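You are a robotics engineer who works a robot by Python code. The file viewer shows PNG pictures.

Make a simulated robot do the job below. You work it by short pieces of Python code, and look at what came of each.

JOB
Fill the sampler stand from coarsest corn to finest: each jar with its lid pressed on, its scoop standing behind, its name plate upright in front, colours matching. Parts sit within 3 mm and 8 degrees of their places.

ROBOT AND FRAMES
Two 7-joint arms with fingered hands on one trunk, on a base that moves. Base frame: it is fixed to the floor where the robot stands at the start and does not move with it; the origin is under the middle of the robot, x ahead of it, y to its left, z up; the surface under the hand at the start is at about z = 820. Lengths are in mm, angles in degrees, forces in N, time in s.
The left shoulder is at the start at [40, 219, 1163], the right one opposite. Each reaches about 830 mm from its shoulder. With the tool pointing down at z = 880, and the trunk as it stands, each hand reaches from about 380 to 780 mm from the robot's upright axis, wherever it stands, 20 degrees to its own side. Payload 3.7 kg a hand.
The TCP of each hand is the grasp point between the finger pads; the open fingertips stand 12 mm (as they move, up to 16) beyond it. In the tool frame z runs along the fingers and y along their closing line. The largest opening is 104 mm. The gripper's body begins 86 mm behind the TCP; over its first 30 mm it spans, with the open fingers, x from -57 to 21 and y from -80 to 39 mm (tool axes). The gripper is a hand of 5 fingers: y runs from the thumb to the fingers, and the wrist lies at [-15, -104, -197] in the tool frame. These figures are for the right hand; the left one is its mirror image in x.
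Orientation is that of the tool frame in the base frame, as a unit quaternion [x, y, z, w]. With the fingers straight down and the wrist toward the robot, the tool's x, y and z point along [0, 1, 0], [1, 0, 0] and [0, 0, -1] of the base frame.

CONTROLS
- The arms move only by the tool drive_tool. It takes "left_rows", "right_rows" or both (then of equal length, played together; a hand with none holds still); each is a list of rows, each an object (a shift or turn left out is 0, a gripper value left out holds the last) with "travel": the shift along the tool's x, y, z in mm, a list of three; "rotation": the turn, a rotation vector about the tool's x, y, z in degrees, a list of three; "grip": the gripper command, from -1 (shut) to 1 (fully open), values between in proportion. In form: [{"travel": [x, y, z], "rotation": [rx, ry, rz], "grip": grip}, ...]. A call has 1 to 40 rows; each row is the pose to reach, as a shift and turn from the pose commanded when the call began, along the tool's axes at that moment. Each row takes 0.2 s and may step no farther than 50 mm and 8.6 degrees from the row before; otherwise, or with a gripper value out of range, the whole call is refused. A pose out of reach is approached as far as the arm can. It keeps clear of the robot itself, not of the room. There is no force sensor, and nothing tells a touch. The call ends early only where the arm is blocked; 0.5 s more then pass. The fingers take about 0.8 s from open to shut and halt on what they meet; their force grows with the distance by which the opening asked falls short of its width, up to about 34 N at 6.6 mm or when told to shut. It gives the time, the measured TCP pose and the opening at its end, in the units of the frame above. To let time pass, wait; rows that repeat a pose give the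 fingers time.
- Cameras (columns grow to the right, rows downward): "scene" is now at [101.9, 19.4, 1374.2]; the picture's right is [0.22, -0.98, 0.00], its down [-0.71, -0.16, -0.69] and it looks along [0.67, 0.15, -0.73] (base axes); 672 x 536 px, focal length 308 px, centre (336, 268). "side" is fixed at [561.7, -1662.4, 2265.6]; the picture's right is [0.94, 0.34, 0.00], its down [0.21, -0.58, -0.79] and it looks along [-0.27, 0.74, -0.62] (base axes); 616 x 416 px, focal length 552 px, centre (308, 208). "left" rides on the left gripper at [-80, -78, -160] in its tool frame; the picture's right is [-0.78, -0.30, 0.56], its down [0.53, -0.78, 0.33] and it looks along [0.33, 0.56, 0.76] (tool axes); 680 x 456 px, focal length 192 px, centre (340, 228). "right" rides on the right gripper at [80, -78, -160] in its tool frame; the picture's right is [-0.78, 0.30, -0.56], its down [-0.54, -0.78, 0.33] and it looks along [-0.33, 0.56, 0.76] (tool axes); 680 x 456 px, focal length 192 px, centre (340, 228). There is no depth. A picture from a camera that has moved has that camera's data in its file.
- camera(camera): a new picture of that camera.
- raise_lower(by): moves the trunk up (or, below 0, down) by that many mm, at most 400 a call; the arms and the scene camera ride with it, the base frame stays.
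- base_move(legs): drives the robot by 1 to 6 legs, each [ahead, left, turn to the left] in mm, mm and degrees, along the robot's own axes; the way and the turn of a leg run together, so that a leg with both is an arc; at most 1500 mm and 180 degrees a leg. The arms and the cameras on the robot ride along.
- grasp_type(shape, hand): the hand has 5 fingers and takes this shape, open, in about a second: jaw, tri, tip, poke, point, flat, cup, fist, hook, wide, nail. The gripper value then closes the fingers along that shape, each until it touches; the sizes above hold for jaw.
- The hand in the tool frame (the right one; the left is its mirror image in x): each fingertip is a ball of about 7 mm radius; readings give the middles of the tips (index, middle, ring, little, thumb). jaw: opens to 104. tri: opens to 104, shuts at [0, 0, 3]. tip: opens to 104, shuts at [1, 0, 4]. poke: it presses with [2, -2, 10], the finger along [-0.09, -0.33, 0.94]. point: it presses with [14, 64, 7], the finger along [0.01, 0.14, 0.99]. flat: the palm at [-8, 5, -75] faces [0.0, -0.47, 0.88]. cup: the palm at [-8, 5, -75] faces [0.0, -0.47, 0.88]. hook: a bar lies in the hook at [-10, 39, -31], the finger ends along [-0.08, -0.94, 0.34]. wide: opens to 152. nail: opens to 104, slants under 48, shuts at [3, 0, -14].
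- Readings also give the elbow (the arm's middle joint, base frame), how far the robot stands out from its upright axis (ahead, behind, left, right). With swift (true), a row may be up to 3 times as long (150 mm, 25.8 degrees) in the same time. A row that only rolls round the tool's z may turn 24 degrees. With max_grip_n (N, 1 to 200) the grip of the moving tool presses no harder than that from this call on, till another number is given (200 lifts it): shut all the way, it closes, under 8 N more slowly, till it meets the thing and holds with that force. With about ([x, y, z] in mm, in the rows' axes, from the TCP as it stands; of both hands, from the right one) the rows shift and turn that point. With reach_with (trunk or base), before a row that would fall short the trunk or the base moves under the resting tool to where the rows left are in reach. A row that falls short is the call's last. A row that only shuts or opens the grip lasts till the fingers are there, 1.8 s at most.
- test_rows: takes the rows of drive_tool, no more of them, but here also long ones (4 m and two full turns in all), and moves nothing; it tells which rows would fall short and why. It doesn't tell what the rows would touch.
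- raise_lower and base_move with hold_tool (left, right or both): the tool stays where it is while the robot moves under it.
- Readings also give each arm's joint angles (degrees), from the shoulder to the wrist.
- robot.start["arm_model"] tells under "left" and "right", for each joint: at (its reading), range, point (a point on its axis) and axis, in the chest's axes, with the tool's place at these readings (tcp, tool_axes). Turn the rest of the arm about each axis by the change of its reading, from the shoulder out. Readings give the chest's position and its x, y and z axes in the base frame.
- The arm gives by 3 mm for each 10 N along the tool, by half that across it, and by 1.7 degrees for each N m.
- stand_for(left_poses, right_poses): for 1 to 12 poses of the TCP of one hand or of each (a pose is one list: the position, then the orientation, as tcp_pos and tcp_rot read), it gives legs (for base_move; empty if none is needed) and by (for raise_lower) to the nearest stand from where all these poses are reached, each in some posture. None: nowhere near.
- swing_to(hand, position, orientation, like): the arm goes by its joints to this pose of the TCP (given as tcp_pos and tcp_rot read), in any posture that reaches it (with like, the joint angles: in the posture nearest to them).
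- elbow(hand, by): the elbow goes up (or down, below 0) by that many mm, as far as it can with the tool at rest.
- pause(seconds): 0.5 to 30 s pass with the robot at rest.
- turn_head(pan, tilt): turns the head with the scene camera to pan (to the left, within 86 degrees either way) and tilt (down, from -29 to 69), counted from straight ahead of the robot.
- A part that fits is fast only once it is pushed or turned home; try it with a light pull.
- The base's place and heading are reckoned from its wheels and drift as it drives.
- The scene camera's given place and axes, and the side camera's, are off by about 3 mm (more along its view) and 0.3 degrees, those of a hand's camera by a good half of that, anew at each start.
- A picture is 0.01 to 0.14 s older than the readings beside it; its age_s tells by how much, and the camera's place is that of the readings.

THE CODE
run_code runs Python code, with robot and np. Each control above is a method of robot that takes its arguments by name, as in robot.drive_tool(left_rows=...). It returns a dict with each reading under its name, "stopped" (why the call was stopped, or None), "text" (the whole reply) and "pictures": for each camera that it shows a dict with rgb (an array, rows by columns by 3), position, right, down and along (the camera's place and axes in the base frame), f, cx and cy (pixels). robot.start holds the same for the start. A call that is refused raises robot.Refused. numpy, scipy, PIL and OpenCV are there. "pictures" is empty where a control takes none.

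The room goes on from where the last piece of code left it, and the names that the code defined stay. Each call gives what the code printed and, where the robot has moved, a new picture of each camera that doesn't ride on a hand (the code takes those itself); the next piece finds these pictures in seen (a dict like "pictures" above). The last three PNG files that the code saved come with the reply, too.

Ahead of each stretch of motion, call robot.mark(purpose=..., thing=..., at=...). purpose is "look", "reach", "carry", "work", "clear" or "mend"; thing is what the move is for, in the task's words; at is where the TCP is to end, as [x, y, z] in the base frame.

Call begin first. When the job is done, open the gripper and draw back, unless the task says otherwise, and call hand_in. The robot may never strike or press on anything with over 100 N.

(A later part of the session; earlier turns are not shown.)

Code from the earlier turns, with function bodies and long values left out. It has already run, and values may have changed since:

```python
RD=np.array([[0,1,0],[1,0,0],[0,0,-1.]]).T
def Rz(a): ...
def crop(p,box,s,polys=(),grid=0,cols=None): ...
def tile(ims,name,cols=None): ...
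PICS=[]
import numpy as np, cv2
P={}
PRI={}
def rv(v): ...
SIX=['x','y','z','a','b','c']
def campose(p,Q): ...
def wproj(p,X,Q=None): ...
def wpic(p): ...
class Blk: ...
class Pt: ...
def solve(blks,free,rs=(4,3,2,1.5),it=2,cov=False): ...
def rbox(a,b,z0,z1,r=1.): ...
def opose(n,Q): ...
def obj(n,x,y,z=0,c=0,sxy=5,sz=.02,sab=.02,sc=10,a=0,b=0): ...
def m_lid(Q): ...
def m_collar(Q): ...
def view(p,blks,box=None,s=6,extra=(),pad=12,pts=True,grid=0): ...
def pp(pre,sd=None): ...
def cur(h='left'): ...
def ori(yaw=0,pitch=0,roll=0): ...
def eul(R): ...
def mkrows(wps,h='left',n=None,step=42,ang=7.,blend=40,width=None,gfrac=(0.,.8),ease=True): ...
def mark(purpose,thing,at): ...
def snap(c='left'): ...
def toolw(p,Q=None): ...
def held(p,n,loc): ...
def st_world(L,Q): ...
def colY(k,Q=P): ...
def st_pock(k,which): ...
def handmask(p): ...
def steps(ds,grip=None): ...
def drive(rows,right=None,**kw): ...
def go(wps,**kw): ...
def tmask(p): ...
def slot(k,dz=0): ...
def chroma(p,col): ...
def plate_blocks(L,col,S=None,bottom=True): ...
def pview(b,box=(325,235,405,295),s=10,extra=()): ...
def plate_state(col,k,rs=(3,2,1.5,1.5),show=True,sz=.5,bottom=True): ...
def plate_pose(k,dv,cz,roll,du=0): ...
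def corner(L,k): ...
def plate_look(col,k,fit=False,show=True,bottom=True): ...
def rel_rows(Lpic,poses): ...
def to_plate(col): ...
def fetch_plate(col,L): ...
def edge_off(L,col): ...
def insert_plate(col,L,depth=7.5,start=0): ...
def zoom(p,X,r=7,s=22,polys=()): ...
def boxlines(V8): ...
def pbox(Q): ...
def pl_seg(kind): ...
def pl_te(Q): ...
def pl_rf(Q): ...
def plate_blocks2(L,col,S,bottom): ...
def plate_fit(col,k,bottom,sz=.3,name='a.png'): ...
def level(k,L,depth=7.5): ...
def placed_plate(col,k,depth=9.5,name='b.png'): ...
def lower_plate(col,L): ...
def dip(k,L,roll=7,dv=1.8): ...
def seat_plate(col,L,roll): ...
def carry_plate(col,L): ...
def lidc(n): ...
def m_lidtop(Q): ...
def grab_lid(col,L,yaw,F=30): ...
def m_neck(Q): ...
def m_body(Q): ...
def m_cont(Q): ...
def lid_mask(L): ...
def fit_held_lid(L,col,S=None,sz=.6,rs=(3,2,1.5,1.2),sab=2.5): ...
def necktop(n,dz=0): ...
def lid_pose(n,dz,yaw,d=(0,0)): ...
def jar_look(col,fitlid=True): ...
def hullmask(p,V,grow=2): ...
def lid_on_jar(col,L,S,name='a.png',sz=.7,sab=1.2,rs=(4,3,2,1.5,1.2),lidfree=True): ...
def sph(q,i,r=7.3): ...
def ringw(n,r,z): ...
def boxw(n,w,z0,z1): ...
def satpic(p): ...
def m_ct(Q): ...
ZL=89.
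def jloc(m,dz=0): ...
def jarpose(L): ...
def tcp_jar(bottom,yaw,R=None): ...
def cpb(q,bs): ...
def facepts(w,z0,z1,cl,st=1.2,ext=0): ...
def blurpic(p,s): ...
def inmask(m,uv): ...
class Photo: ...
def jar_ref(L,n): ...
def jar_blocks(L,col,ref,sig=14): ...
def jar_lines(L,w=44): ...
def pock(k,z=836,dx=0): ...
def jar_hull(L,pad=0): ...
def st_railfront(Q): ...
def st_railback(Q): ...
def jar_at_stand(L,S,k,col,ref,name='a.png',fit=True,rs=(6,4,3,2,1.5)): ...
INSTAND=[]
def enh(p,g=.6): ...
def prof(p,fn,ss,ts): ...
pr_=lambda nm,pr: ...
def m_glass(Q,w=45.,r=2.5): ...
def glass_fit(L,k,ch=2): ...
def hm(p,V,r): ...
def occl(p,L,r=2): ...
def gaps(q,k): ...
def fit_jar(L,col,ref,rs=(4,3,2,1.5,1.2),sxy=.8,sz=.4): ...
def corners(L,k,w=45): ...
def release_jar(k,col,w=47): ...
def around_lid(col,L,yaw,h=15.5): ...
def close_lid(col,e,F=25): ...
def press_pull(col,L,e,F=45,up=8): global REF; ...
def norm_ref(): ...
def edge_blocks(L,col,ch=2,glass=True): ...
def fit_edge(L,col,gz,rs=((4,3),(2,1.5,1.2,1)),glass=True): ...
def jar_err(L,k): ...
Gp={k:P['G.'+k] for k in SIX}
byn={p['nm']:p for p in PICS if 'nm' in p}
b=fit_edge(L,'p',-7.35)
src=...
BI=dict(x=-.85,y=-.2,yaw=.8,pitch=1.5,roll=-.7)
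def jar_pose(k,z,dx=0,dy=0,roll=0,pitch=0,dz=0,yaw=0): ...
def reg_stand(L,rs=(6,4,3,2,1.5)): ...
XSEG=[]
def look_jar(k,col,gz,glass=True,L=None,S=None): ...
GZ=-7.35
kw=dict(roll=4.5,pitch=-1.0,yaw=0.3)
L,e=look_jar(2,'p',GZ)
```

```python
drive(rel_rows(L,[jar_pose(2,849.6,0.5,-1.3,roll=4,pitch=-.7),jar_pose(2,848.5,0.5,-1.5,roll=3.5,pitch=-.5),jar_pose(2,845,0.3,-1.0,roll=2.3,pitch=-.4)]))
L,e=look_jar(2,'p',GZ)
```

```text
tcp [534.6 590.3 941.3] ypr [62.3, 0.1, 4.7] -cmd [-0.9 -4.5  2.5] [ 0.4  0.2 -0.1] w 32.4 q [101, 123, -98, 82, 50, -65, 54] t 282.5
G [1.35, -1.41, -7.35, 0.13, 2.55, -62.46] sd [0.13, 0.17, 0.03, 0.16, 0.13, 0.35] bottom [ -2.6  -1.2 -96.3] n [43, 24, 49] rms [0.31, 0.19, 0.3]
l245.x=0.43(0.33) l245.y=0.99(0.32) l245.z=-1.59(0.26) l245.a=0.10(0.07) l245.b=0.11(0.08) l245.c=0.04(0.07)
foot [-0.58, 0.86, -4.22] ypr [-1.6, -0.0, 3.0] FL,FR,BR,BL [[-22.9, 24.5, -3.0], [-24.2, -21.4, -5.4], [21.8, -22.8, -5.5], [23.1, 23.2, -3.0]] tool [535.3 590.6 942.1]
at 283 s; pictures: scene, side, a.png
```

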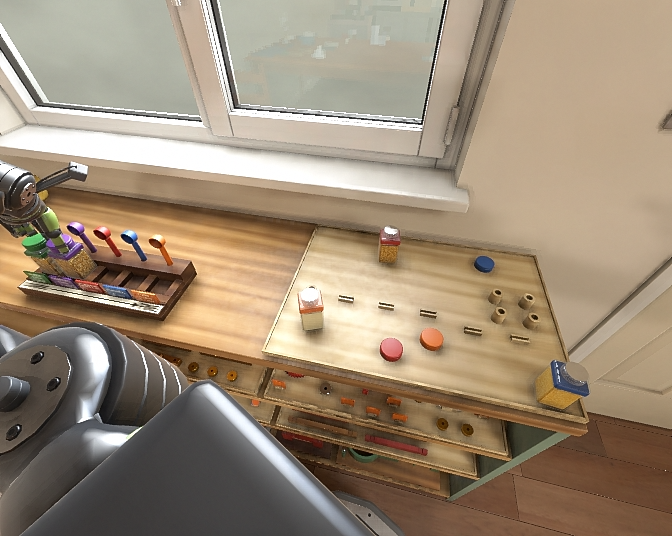

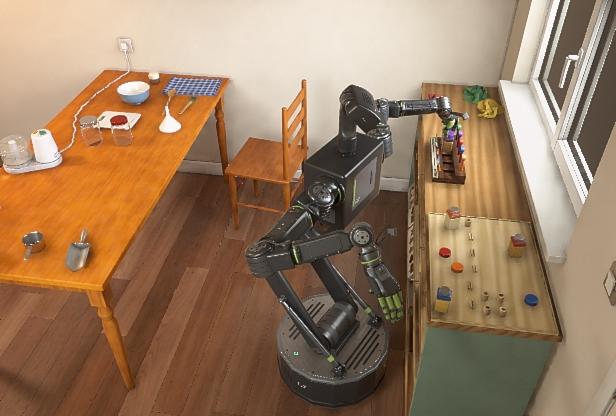

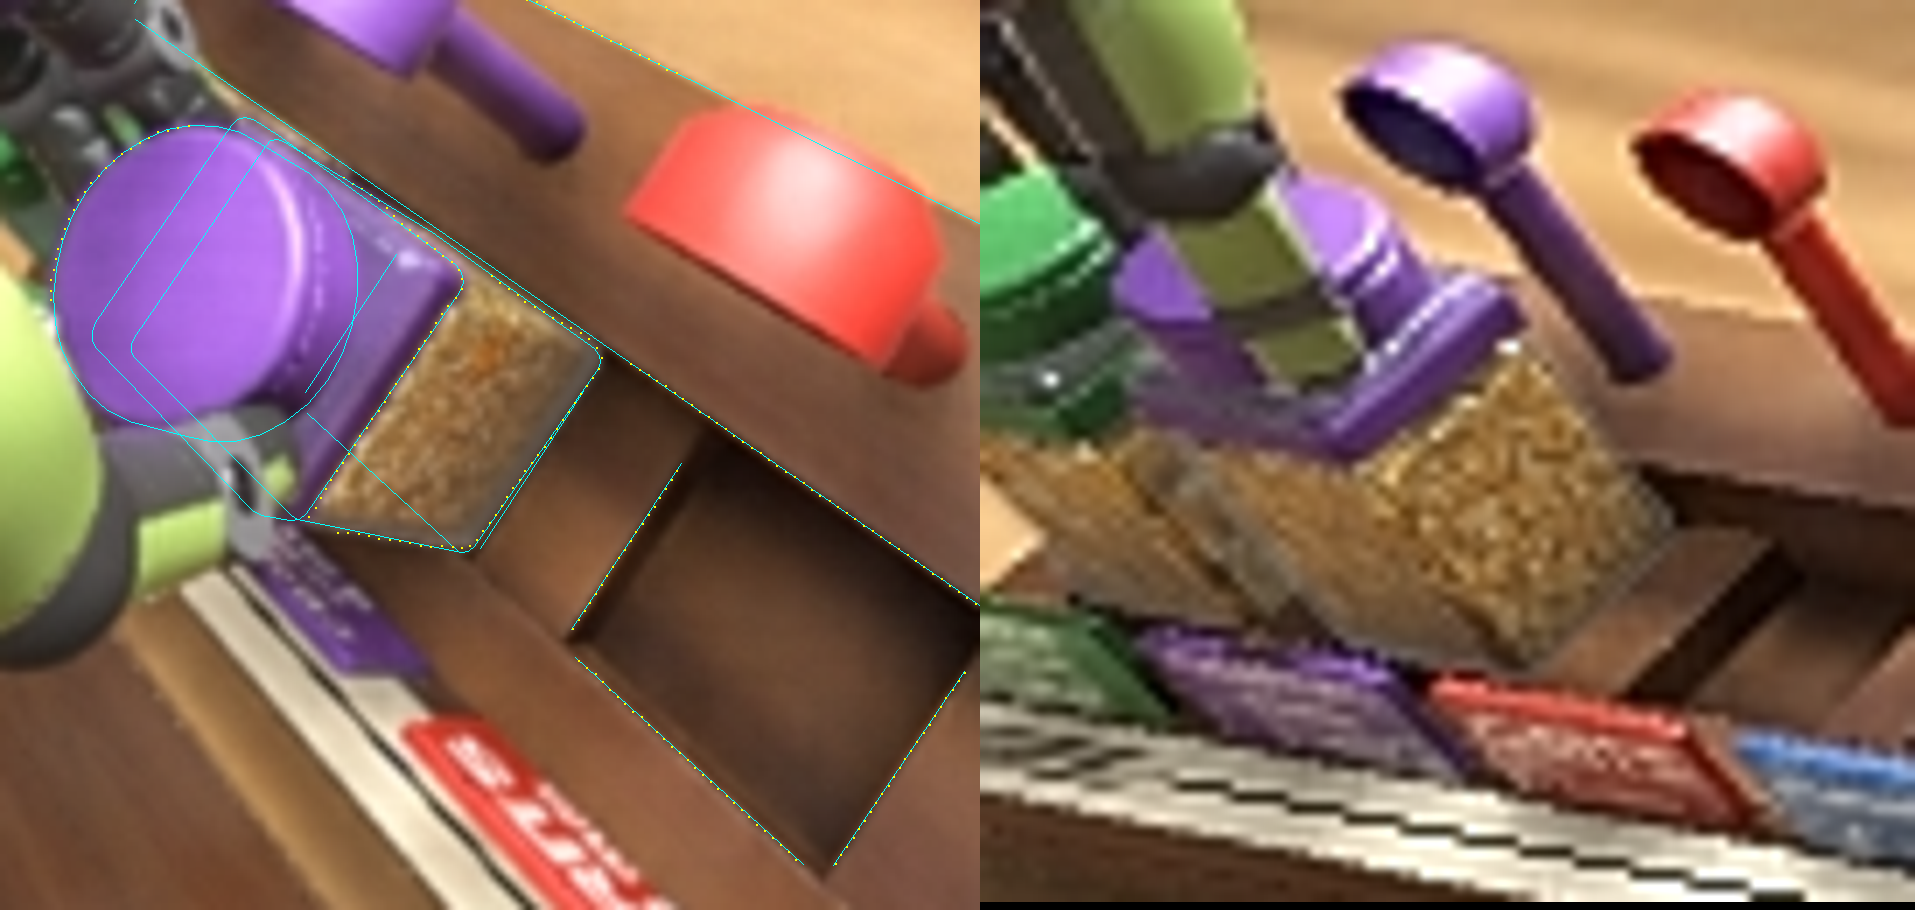

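```python
for k,v in zip(SIX,(1.37,-1.7,-7.35,-.2,2.8,-61.3)): P['G.'+k]=v
drive(rel_rows(L,[jar_pose(2,842.5,0,0,roll=1,dz=.6),jar_pose(2,838.5,0,0,dz=.6),jar_pose(2,835.2,0,0,dz=.6)]))
L,e=look_jar(2,'p',GZ,glass=False)
```

```text
tcp [536.7 596.2 932.7] ypr [62.6, 0.2, 2.0] -cmd [ 0.8 -2.9  3.8] [ 0.4  0.1 -0.2] w 32.2 q [102, 122, -99, 78, 54, -64, 51] t 283.6
G [1.28, -0.92, -7.35, -1.19, 2.52, -62.84] sd [0.4, 0.43, 0.03, 1.8, 2.25, 0.64] bottom [ -2.6  -2.8 -96.2] n [44, 22] rms [0.16, 0.21]
l247.x=0.58(0.32) l247.y=0.52(0.32) l247.z=-1.76(0.27) l247.a=0.10(0.07) l247.b=0.16(0.08) l247.c=0.03(0.07)
foot [0.73, 0.39, -14.28] ypr [-1.7, -1.1, -0.2] FL,FR,BR,BL [[-21.6, 24.1, -14.8], [-22.9, -21.9, -14.6], [23.0, -23.3, -13.8], [24.4, 22.7, -13.9]] tool [535.5 595.4 932.1]
at 284 s; pictures: scene, side, a.png
```

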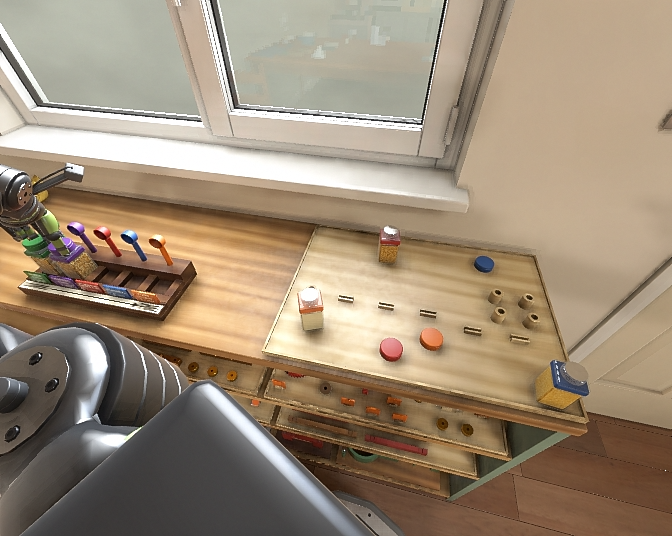

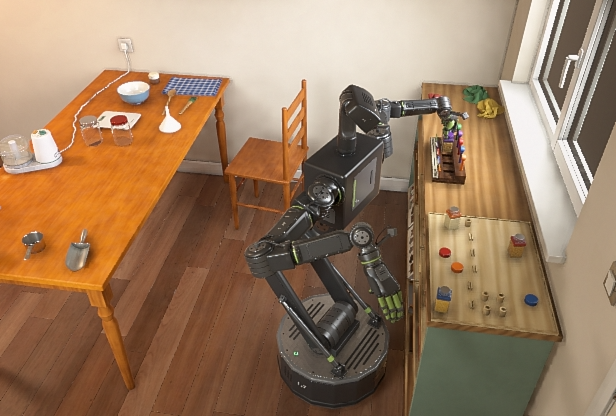

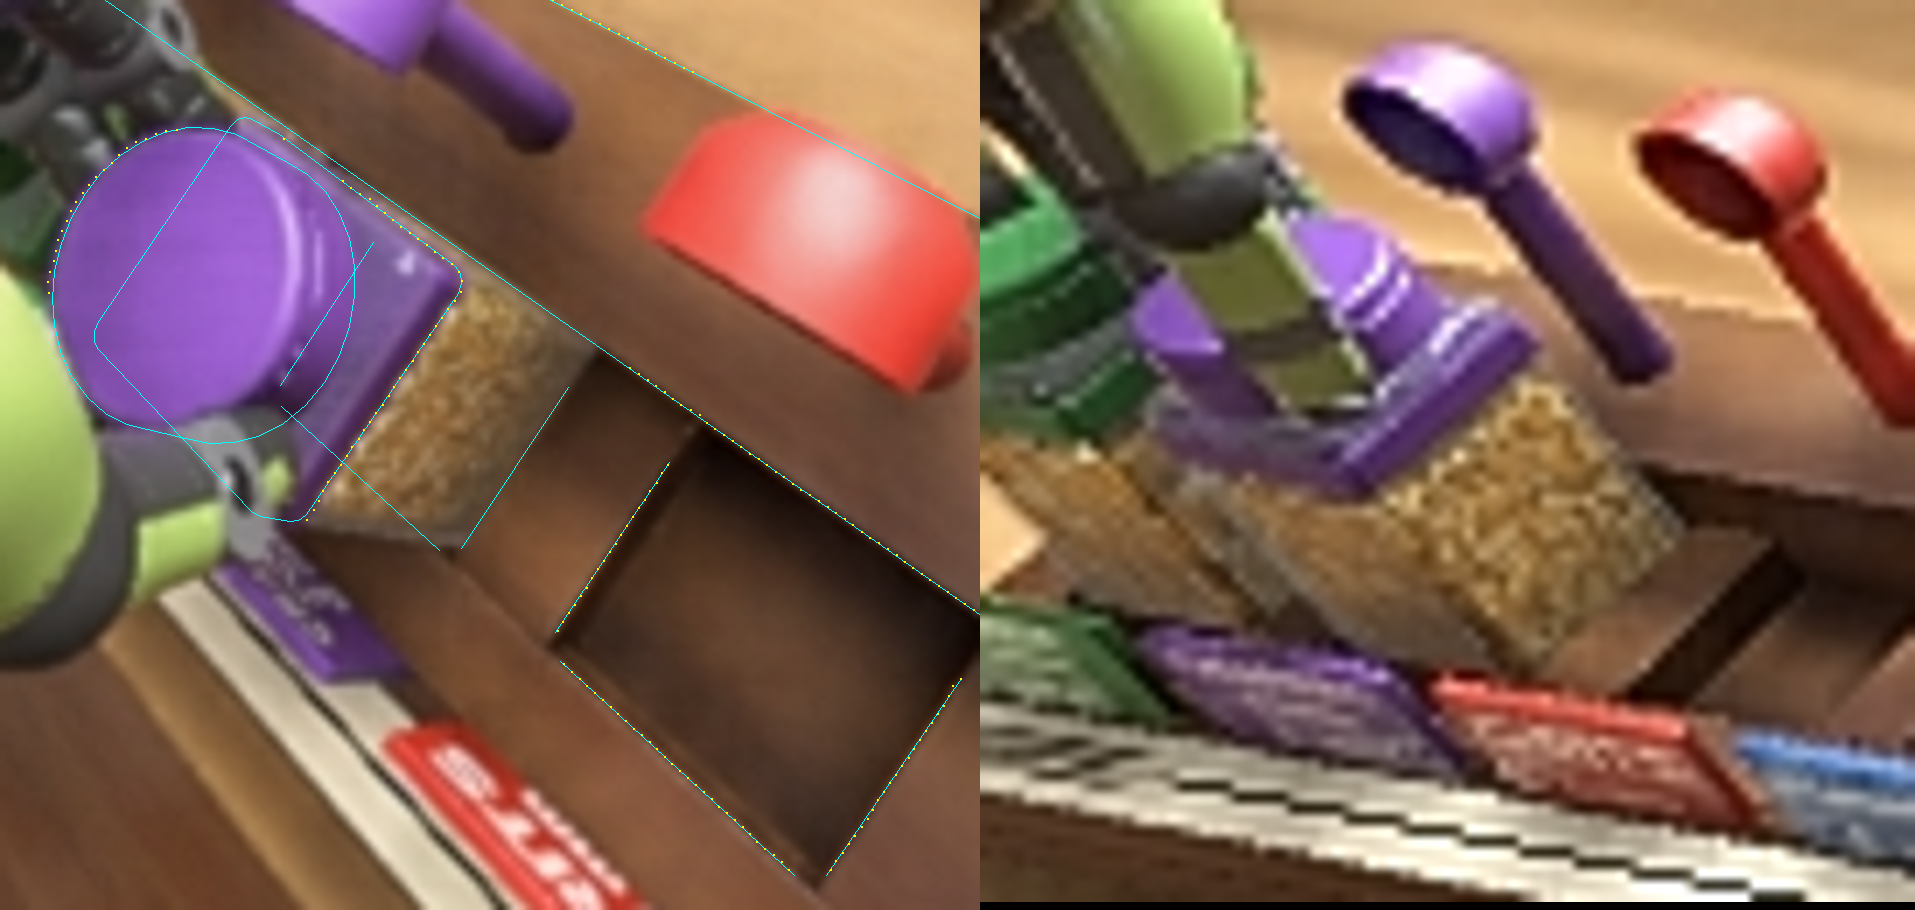

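```python
release_jar(2,'p')
Lrel=snap(); S=snap('scene')
c=wproj(S,pock(2,880)).astype(int)
tile([crop(Lrel,(300,200,480,375),5),crop(S,(0,c[1]-50,115,c[1]+40),9)],'a.png')
hv=lidc('Lr')+[0,0,50]
mark('reach','red lid',lidc('Lr')+[0,0,15.5])
ok=go([([528,480,1002],ori(58)),([560,300,1010],ori(52)),([625,80,1000],ori(44)),([540,-100,945],ori(35)),(hv+[2,2,25],ori(35)),(hv,None)],width=60,blend=50)
L=snap()
```

```text
tcp [530.4 587.8 978.4] ypr [62.7, 0.4, 2.0] -cmd [-0.5 -3.5  1.5] [ 0.3  0.3 -0.1] w 48.2 q [99, 123, -89, 81, 55, -72, 48] t 285.3
tcp [ 503.  -131.   877.3] ypr [35.0, -0.1, -0.1] -cmd [-1.7 -1.9 -1.1] [ 0.2  0.2 -0.1] w 58.2 q [96, 27, -114, 123, 68, -103, 158] t 290.5
at 291 s; pictures: scene, side, a.png
```

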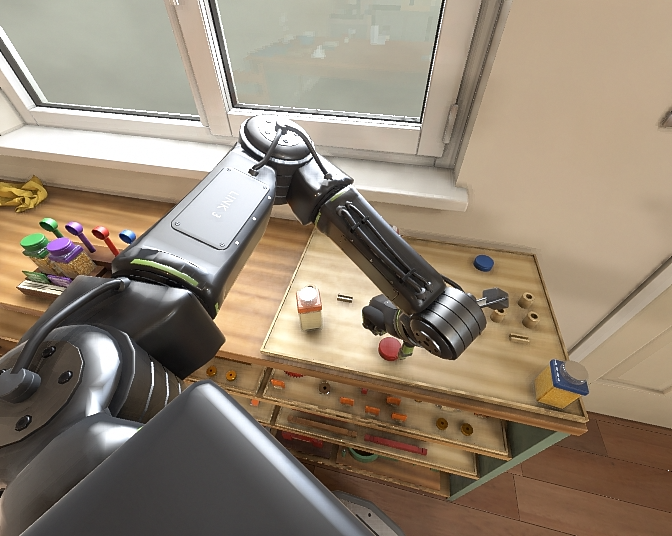

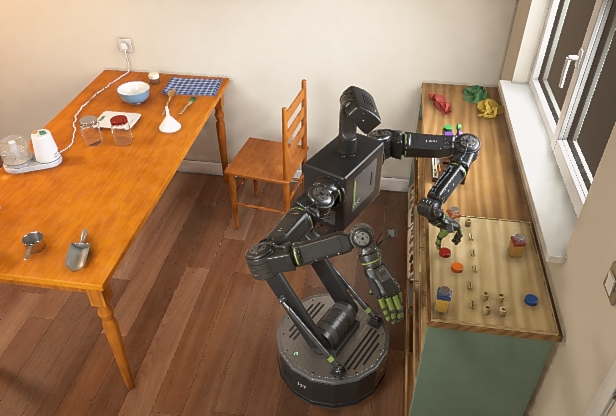

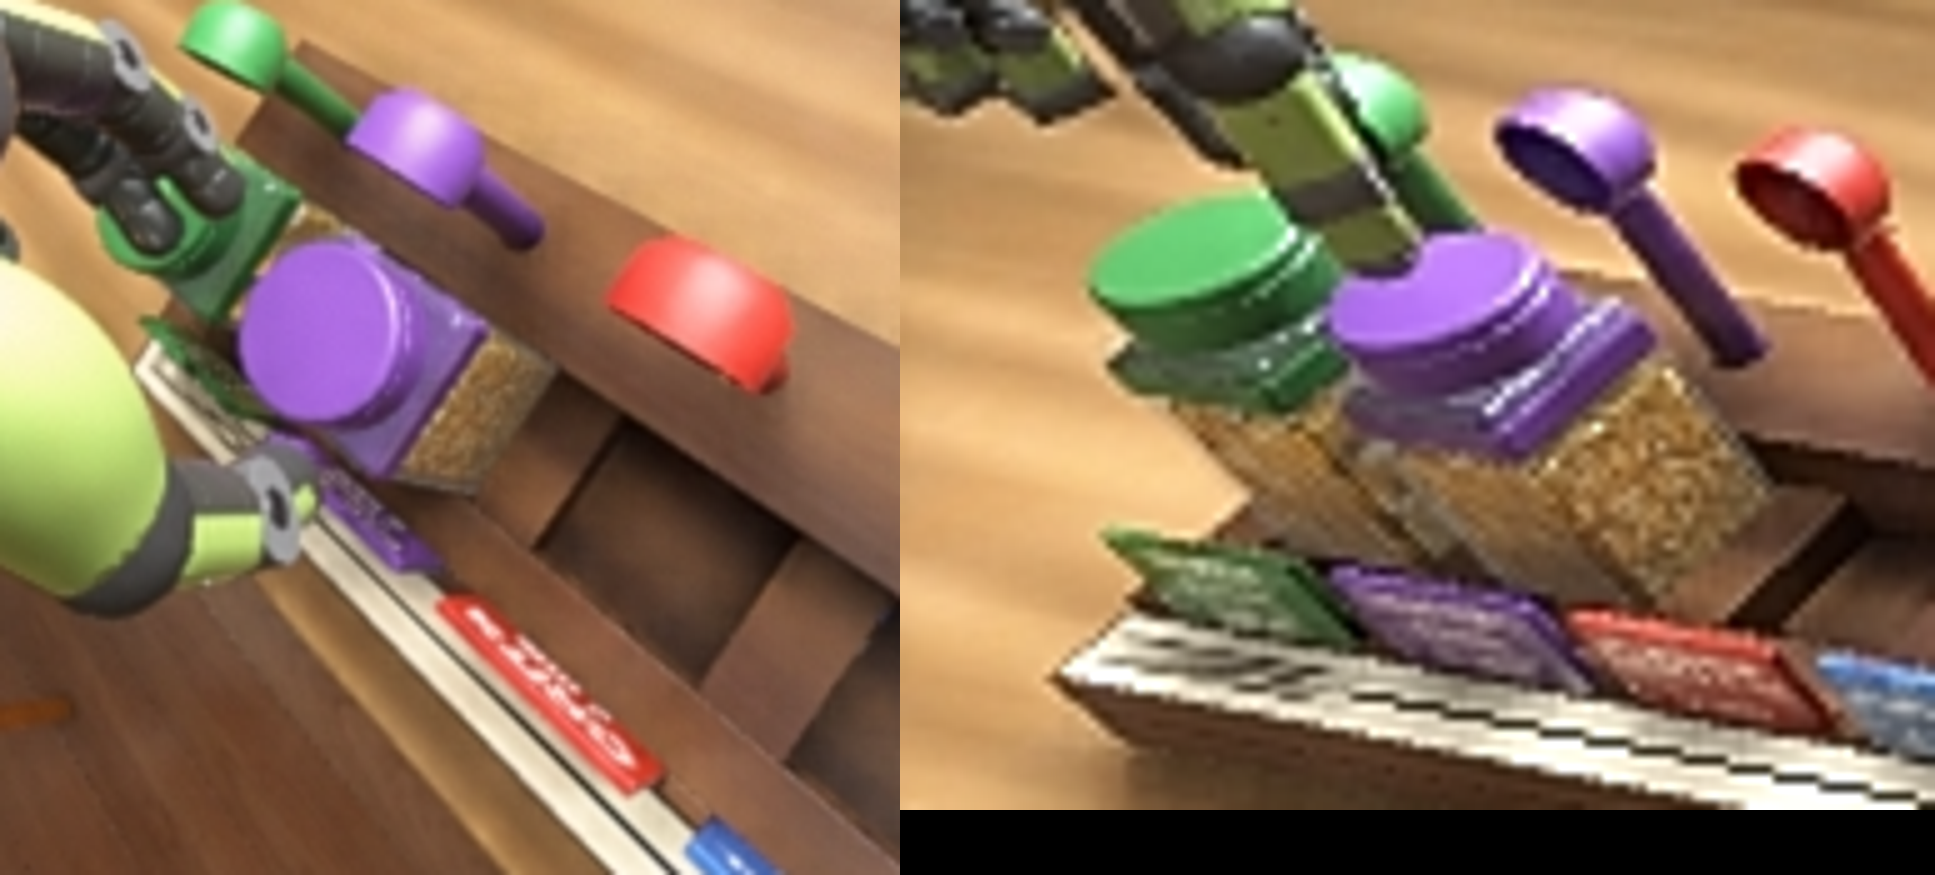

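```python
print([j['range'] for j in robot.start['arm_model']['left']['joints']] if 'joints' in robot.start['arm_model']['left'] else robot.start['arm_model']['left'].keys())
L,e=around_lid('r',L,35)
tile([crop(L,(290,200,430,330),6)],'a.png')
yaw=P['Jr.c']+58; obj('H',0.7,0,-14.8); hv,Rh=lid_pose('Jr',22,yaw); p0=cur()[0]
wps=[(p0+[8,2,50],None),([680,-105,962],ori(55)),(hv+[-14,-2,8],Rh),(hv,None),(hv+[0,0,-45],None)]
print(yaw,robot.test_rows(left_rows=mkrows(wps,step=46,blend=45))['text'])
```

```text
dict_keys(['at', 'range', 'point', 'axis', 'slides', 'tcp', 'tool_axes'])
l251.x=0.19 l251.y=0.46 l251.z=-1.57 l251.a=0.04 l251.b=-0.04 l251.c=-0.04
Lr.x=502.86 Lr.y=-131.93 Lr.z=-0.00 Lr.a=0.00 Lr.b=0.00 Lr.c=0.00
tool [ 503.3 -130.9  879. ] [35.  -0.1 -0.1]
tcp [ 503.  -133.5  842.6] ypr [35.0, 0.0, -0.0] -cmd [-1.2 -3.1  1.5] [ 0.2  0.2 -0.1] w 58.2 q [91, 25, -118, 119, 63, -101, 159] t 291.6
l252.x=0.25 l252.y=1.03 l252.z=-0.91 l252.a=0.19 l252.b=-0.04 l252.c=0.01
tool [ 502.5 -134.1  842.1] [35.  -0.1  0.1]
err [ 0.2  2.  -0.5] [35.  -0.1  0.1]
65.72556453219799 every row is in reach
left fingertips at the last pose, as now bent (base frame): [[785.0, 96.0, 906.0], [769.0, 100.0, 907.0], [743.0, 60.0, 965.0], [731.0, 61.0, 972.0], [761.0, 26.0, 907.0]]
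at 292 s; pictures: scene, side, a.png
```

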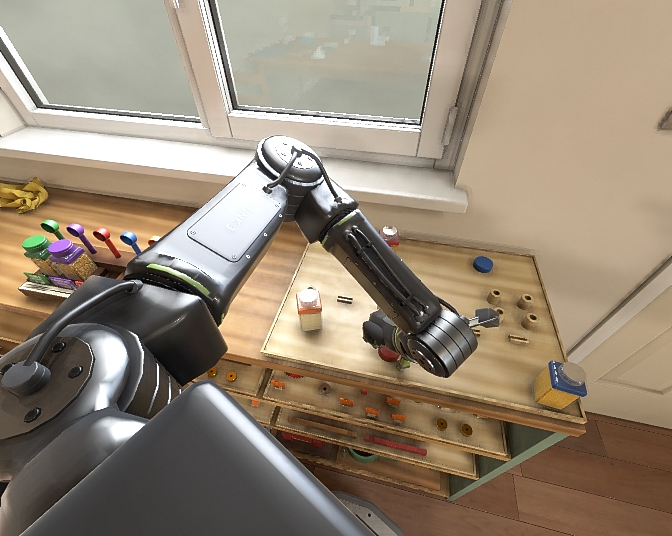

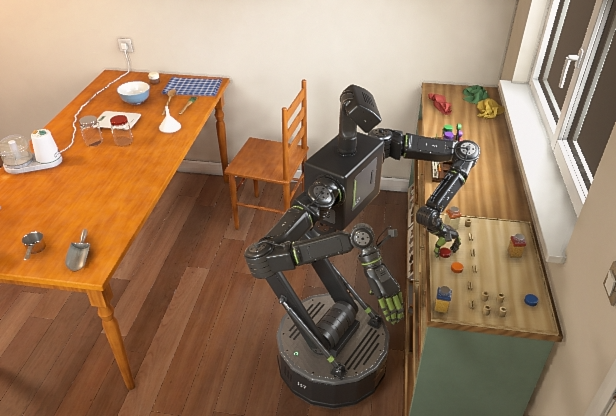

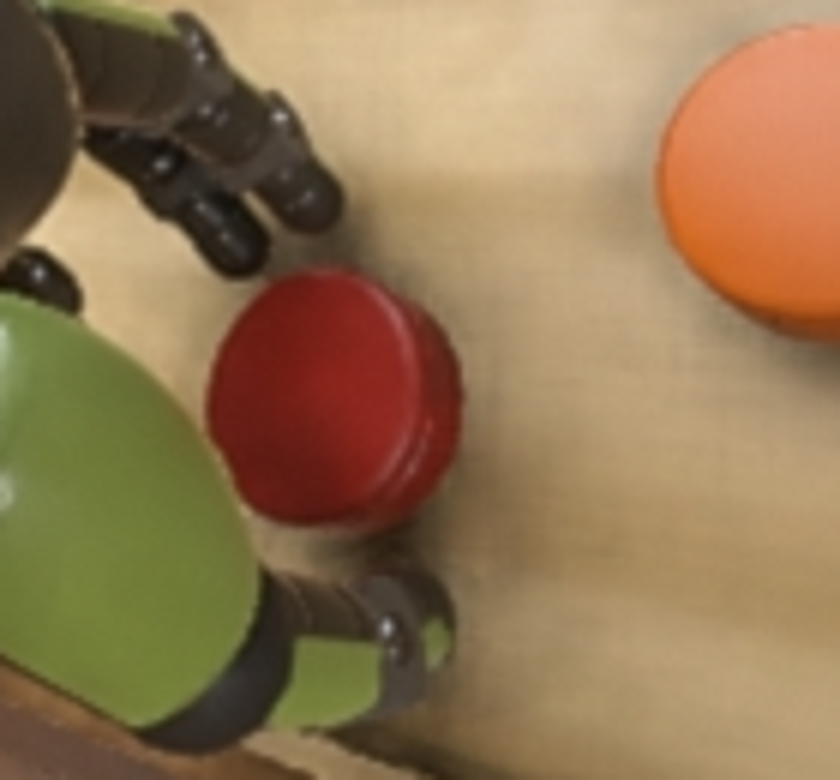

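```python
Lpre=L
Lg_=close_lid('r',e)
hv,Rh=lid_pose('Jr',22,yaw); p0=cur()[0]
ok=go([(p0+[8,2,50],None),([680,-105,962],ori(55)),(hv+[-14,-2,6],Rh),(hv,None)],blend=45)
L=snap(); S=snap('scene')
tile([crop(q,(315,230,390,305),7) for q in (Lpre,Lg_,L)],'b.png')
e=lid_on_jar('r',L,S,sab=.5)
```

```text
tcp [ 504.2 -129.7  841.7] ypr [35.0, 0.0, -0.0] -cmd [-0.2 -1.3  1.1] [ 0.2  0.2 -0.1] w 58.2 q [91, 25, -118, 120, 62, -101, 159] t 292.3
tcp [ 504.2 -129.9  842. ] ypr [35.0, 0.0, -0.0] -cmd [-0.2 -1.6  1.4] [ 0.2  0.2 -0.1] w 37.7 q [91, 25, -118, 120, 62, -101, 159] t 293.6
l253.x=1.49 l253.y=1.27 l253.z=-1.36 l253.a=-0.02 l253.b=-0.08 l253.c=0.00
tool [ 502.7 -131.9  842.4] [35.  0.  0.]
H.x=0.52(0.19) H.y=0.25(0.15) H.z=-16.28(0.27) H.a=0.01(0.29) H.b=0.02(0.29) H.c=-0.00(0.01)
tcp [763.1 -95.2 955.3] ypr [65.7, 0.1, 0.0] -cmd [-0.2 -1.9 -1.6] [ 0.2  0.3 -0.1] w 31.1 q [98, 24, -111, 58, 75, -100, 123] t 296.0
H.x=1.30(0.32) H.y=0.05(0.28) H.z=-14.80(0.46) H.a=0.16(0.48) H.b=0.06(0.49) H.c=-0.00(0.01)
l254.x=0.54(0.47) l254.y=0.57(0.47) l254.z=-1.63(0.56) l254.a=-0.06(0.11) l254.b=0.03(0.11) l254.c=0.05(0.11)
lid-neck [-0.66, -0.38, 22.92] ypr [65.9  0.4  0. ] tool z 957.0
at 296 s; pictures: scene, side, b.png, a.png
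```

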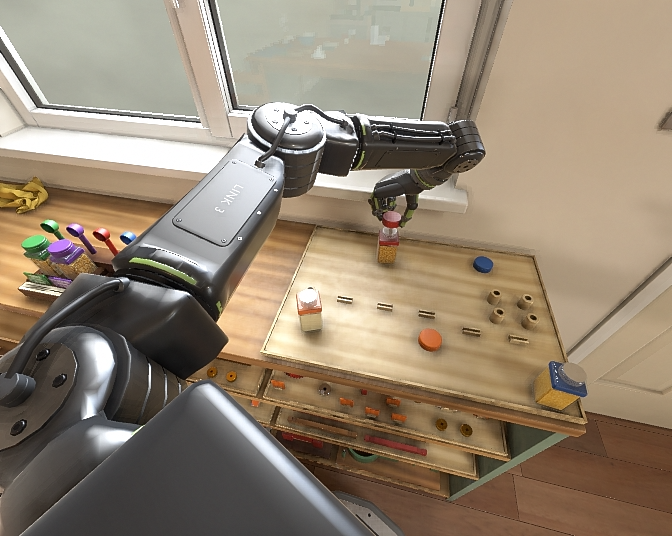

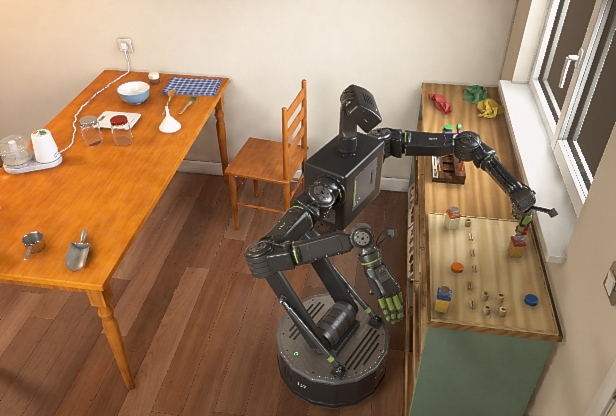

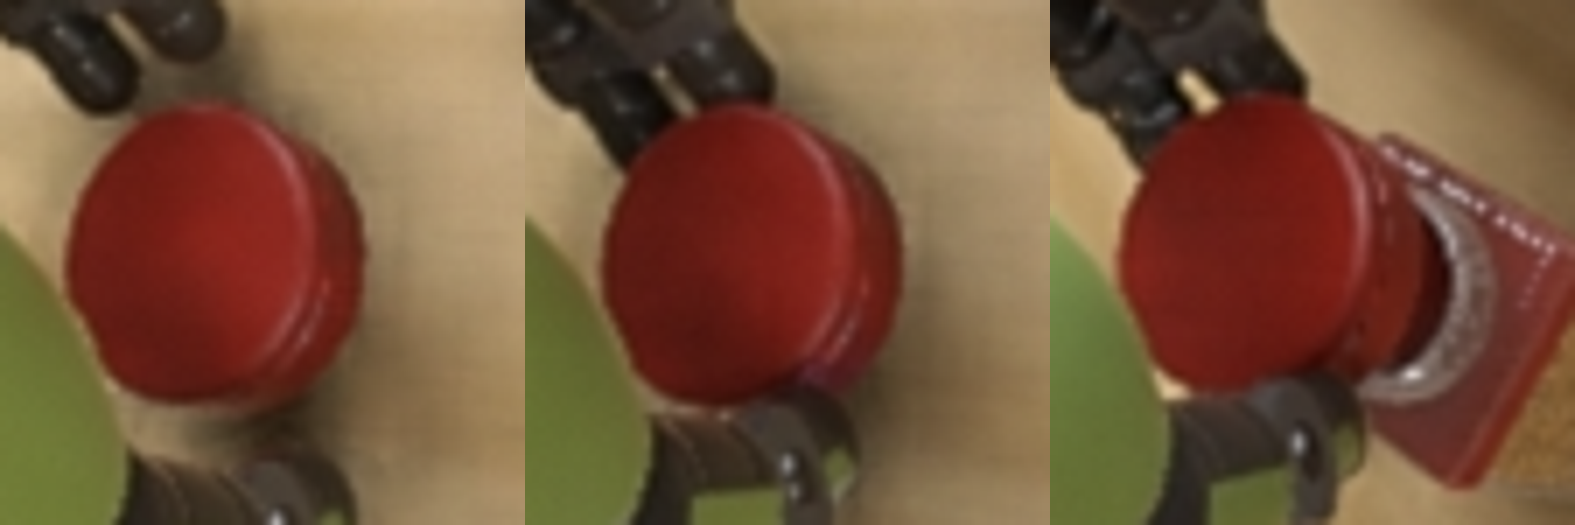

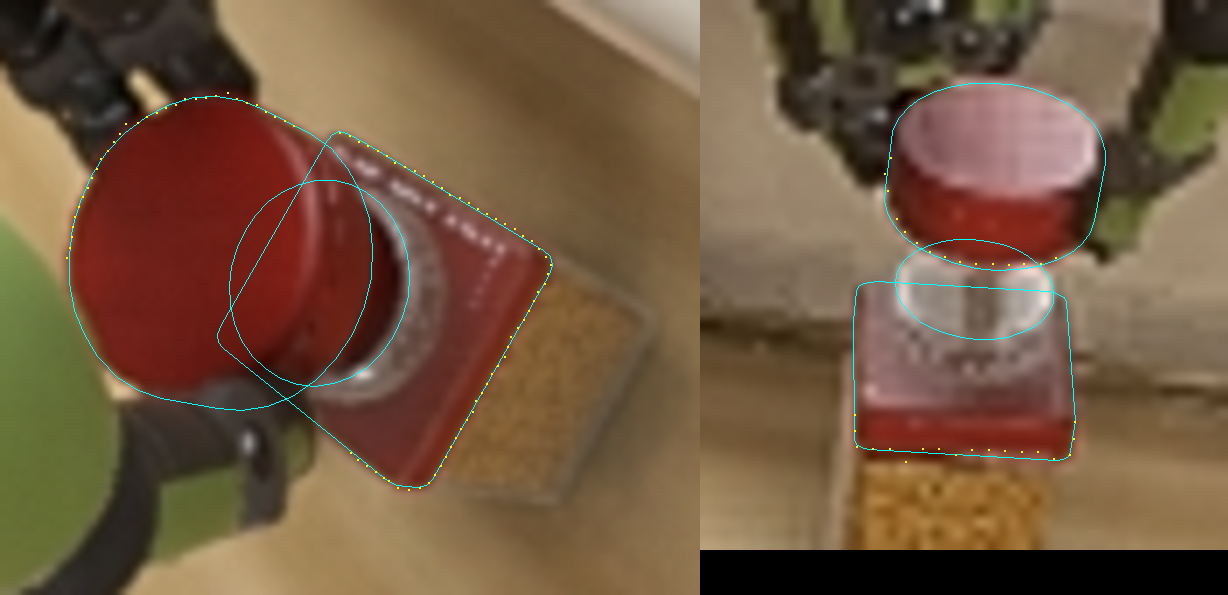

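```python
d=np.array([0,0,3.])-e
drive(steps([d*[.6,.6,.35],d*[1,1,.8],d]))
L=snap(); S=snap('scene'); e=lid_on_jar('r',L,S,sab=.5,sz=.3)
```

```text
tcp [763.5 -96.  936.1] ypr [65.6, 0.1, 0.1] -cmd [-0.5 -3.1 -0.9] [ 0.3  0.3 -0.2] w 31.4 q [96, 23, -111, 58, 74, -98, 124] t 297.0
H.x=1.46(0.24) H.y=-0.29(0.27) H.z=-14.83(0.28) H.a=0.21(0.49) H.b=0.10(0.49) H.c=0.00(0.01)
l256.x=1.87(0.47) l256.y=1.41(0.46) l256.z=0.29(0.82) l256.a=-0.07(0.11) l256.b=0.11(0.11) l256.c=0.03(0.11)
lid-neck [0.68, -0.67, 1.24] ypr [65.8  0.3  0. ] tool z 935.4
at 297 s; pictures: scene, side, a.png
```

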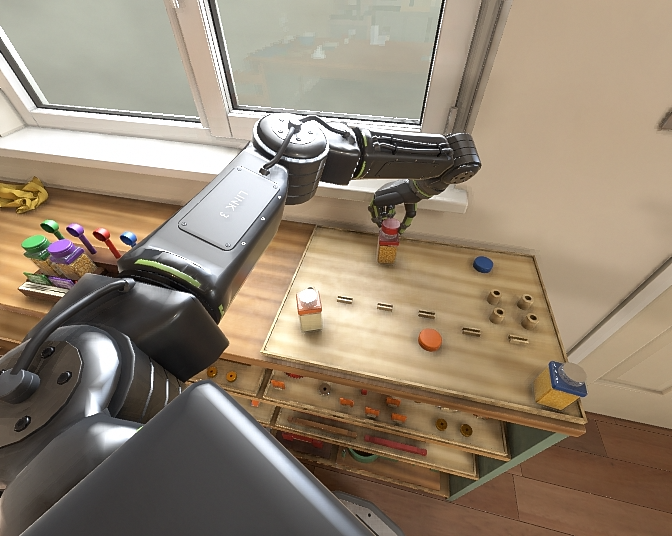

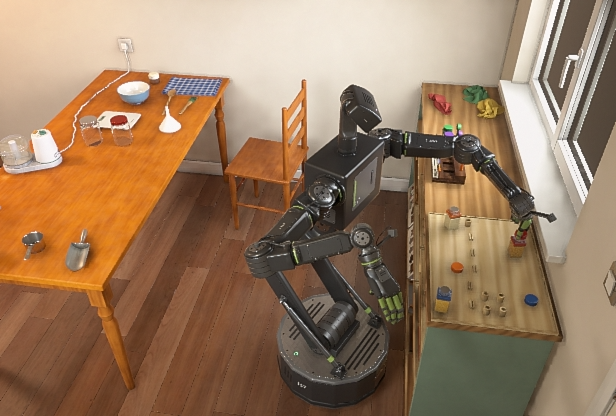

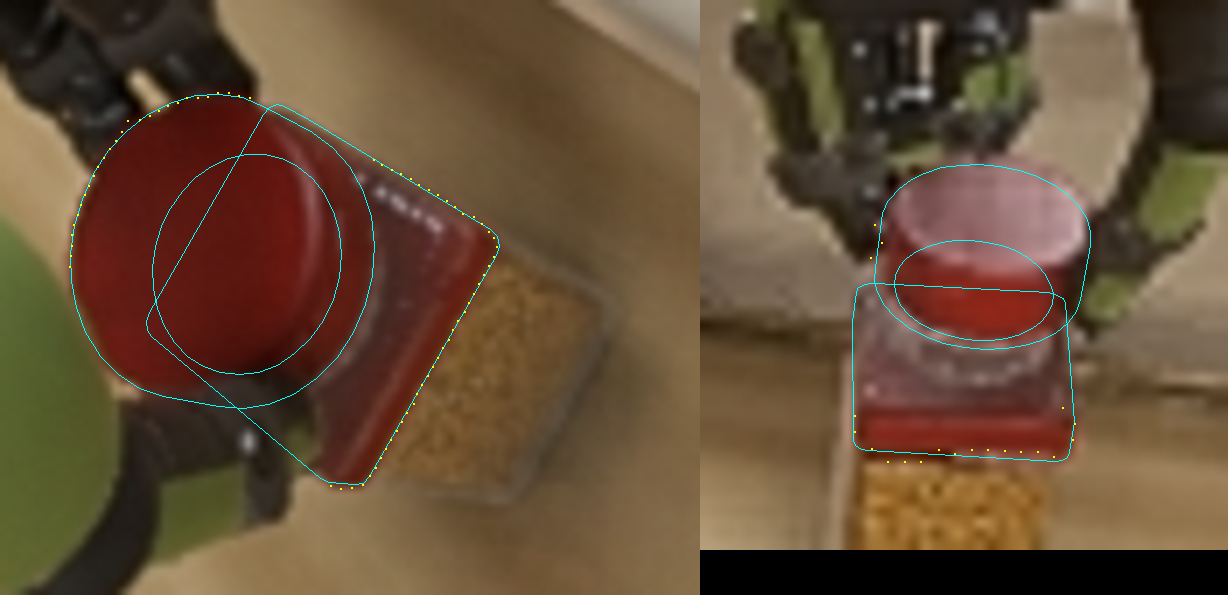

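```python
def slip_on(col,L,e,zt,depth=8):
    n='J'+col; r=campose(L,P)[0]-necktop(n); r=r/r[2]
    e2=e+r*(zt-e[2]); d=-e2; print('assumed',e2.round(2))
    drive(steps([d*[.7,.7,.35],d+[0,0,-.3],d+[0,0,-3.5],d+[0,0,-depth]]))
    L=snap(); S=snap('scene'); e=lid_on_jar(col,L,S,sab=.5,sz=.3); return L,S,e
L,S,e=slip_on('r',L,e,2.4)
```

```text
assumed [ 1.  -1.4  2.4]
tcp [761.9 -93.8 925.2] ypr [65.7, 0.1, 0.1] -cmd [-1.2 -2.2 -1.4] [ 0.3  0.3 -0.1] w 31.5 q [95, 23, -111, 58, 74, -98, 125] t 298.1
H.x=1.35(0.25) H.y=-0.60(0.30) H.z=-14.84(0.29) H.a=0.19(0.50) H.b=0.06(0.50) H.c=0.00(0.01)
l258.x=0.56(0.46) l258.y=1.12(0.45) l258.z=-0.39(0.95) l258.a=-0.05(0.11) l258.b=0.03(0.11) l258.c=0.04(0.12)
lid-neck [-0.69, 0.44, -8.92] ypr [65.8  0.4  0.1] tool z 925.2
at 298 s; pictures: scene, side, a.png
```

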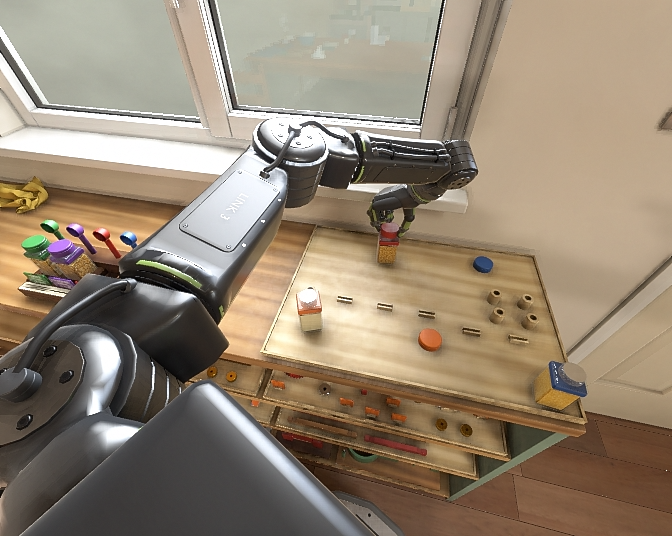

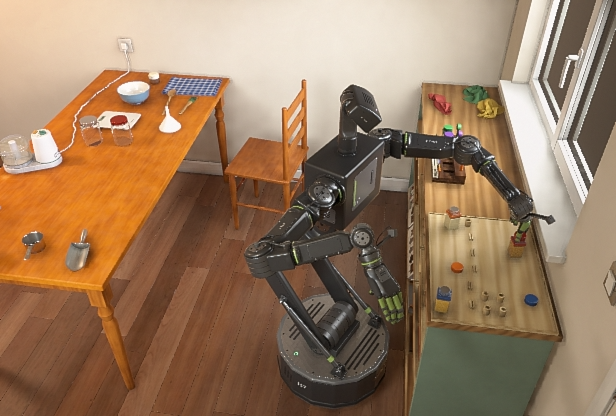

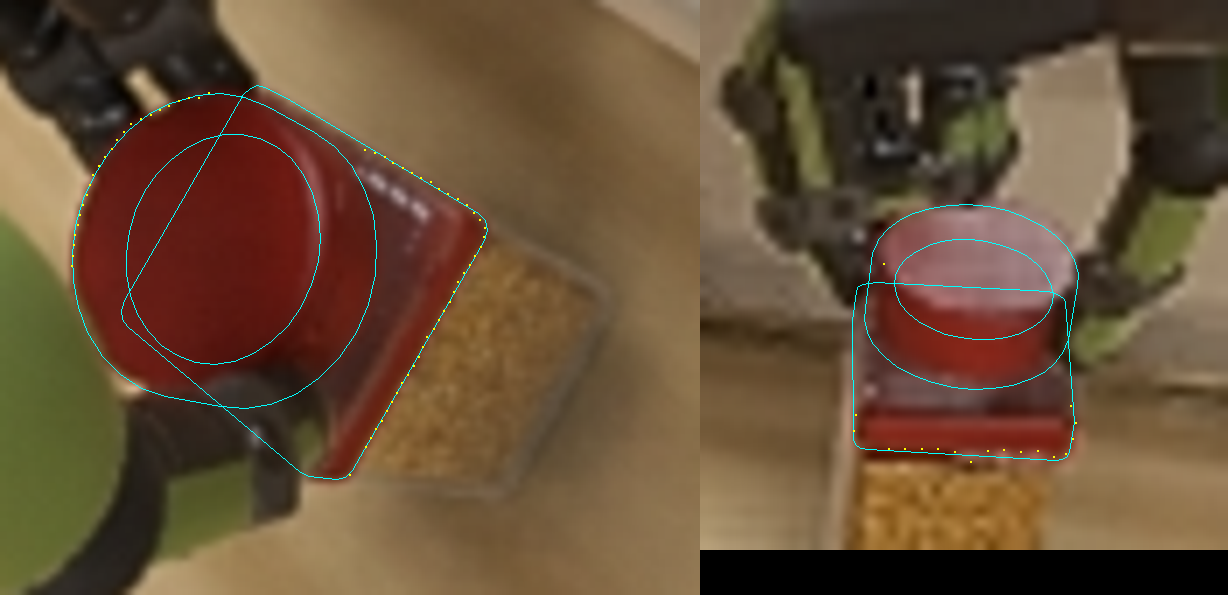

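```python
e=np.array([-0.5,0,-8.0]); L=press_pull('r',L,e)
```

```text
tcp [762.  -94.7 920.8] ypr [66.0, -0.5, 0.2] -cmd [-1.5 -3.  10.7] [ 0.3 -0.3  0.1] w 31.9 q [94, 23, -111, 57, 73, -97, 125] t 299.2
H.x=1.76(0.39) H.y=-0.03(0.41) H.z=-14.66(0.54) H.a=0.16(0.50) H.b=0.01(0.50) H.c=0.00(0.01)
l260.x=1.11(0.45) l260.y=1.91(0.45) l260.z=-0.52(0.96) l260.a=-0.10(0.11) l260.b=0.06(0.11) l260.c=0.04(0.11)
lid-neck [-0.57, 1.74, -14.38] ypr [66.  -0.4 -0.1] tool z 919.6
ref {'x': 0.42339273081672135, 'y': -1.3537243923520097, 'z': -4.416223663794271, 'a': 0.5214648863406206, 'b': 0.08057475140108945, 'c': -58.28260937611063}
tcp [763.3 -94.9 930.9] ypr [65.7, 0.1, 0.1] -cmd [-0.2 -3.4 -1.7] [ 0.3  0.3 -0.1] w 31.9 q [97, 23, -113, 58, 76, -98, 124] t 300.5
G [0.33, -1.55, -4.62, 0.48, 0.69, -58.79] bottom in hand [ -0.8  -0.8 -93.6] rms 3.9
jar bottom [764.3 -95.3 839. ] [ 7.   0.8 -0.3]
at 300 s; pictures: scene, side, a.png, b.png
```

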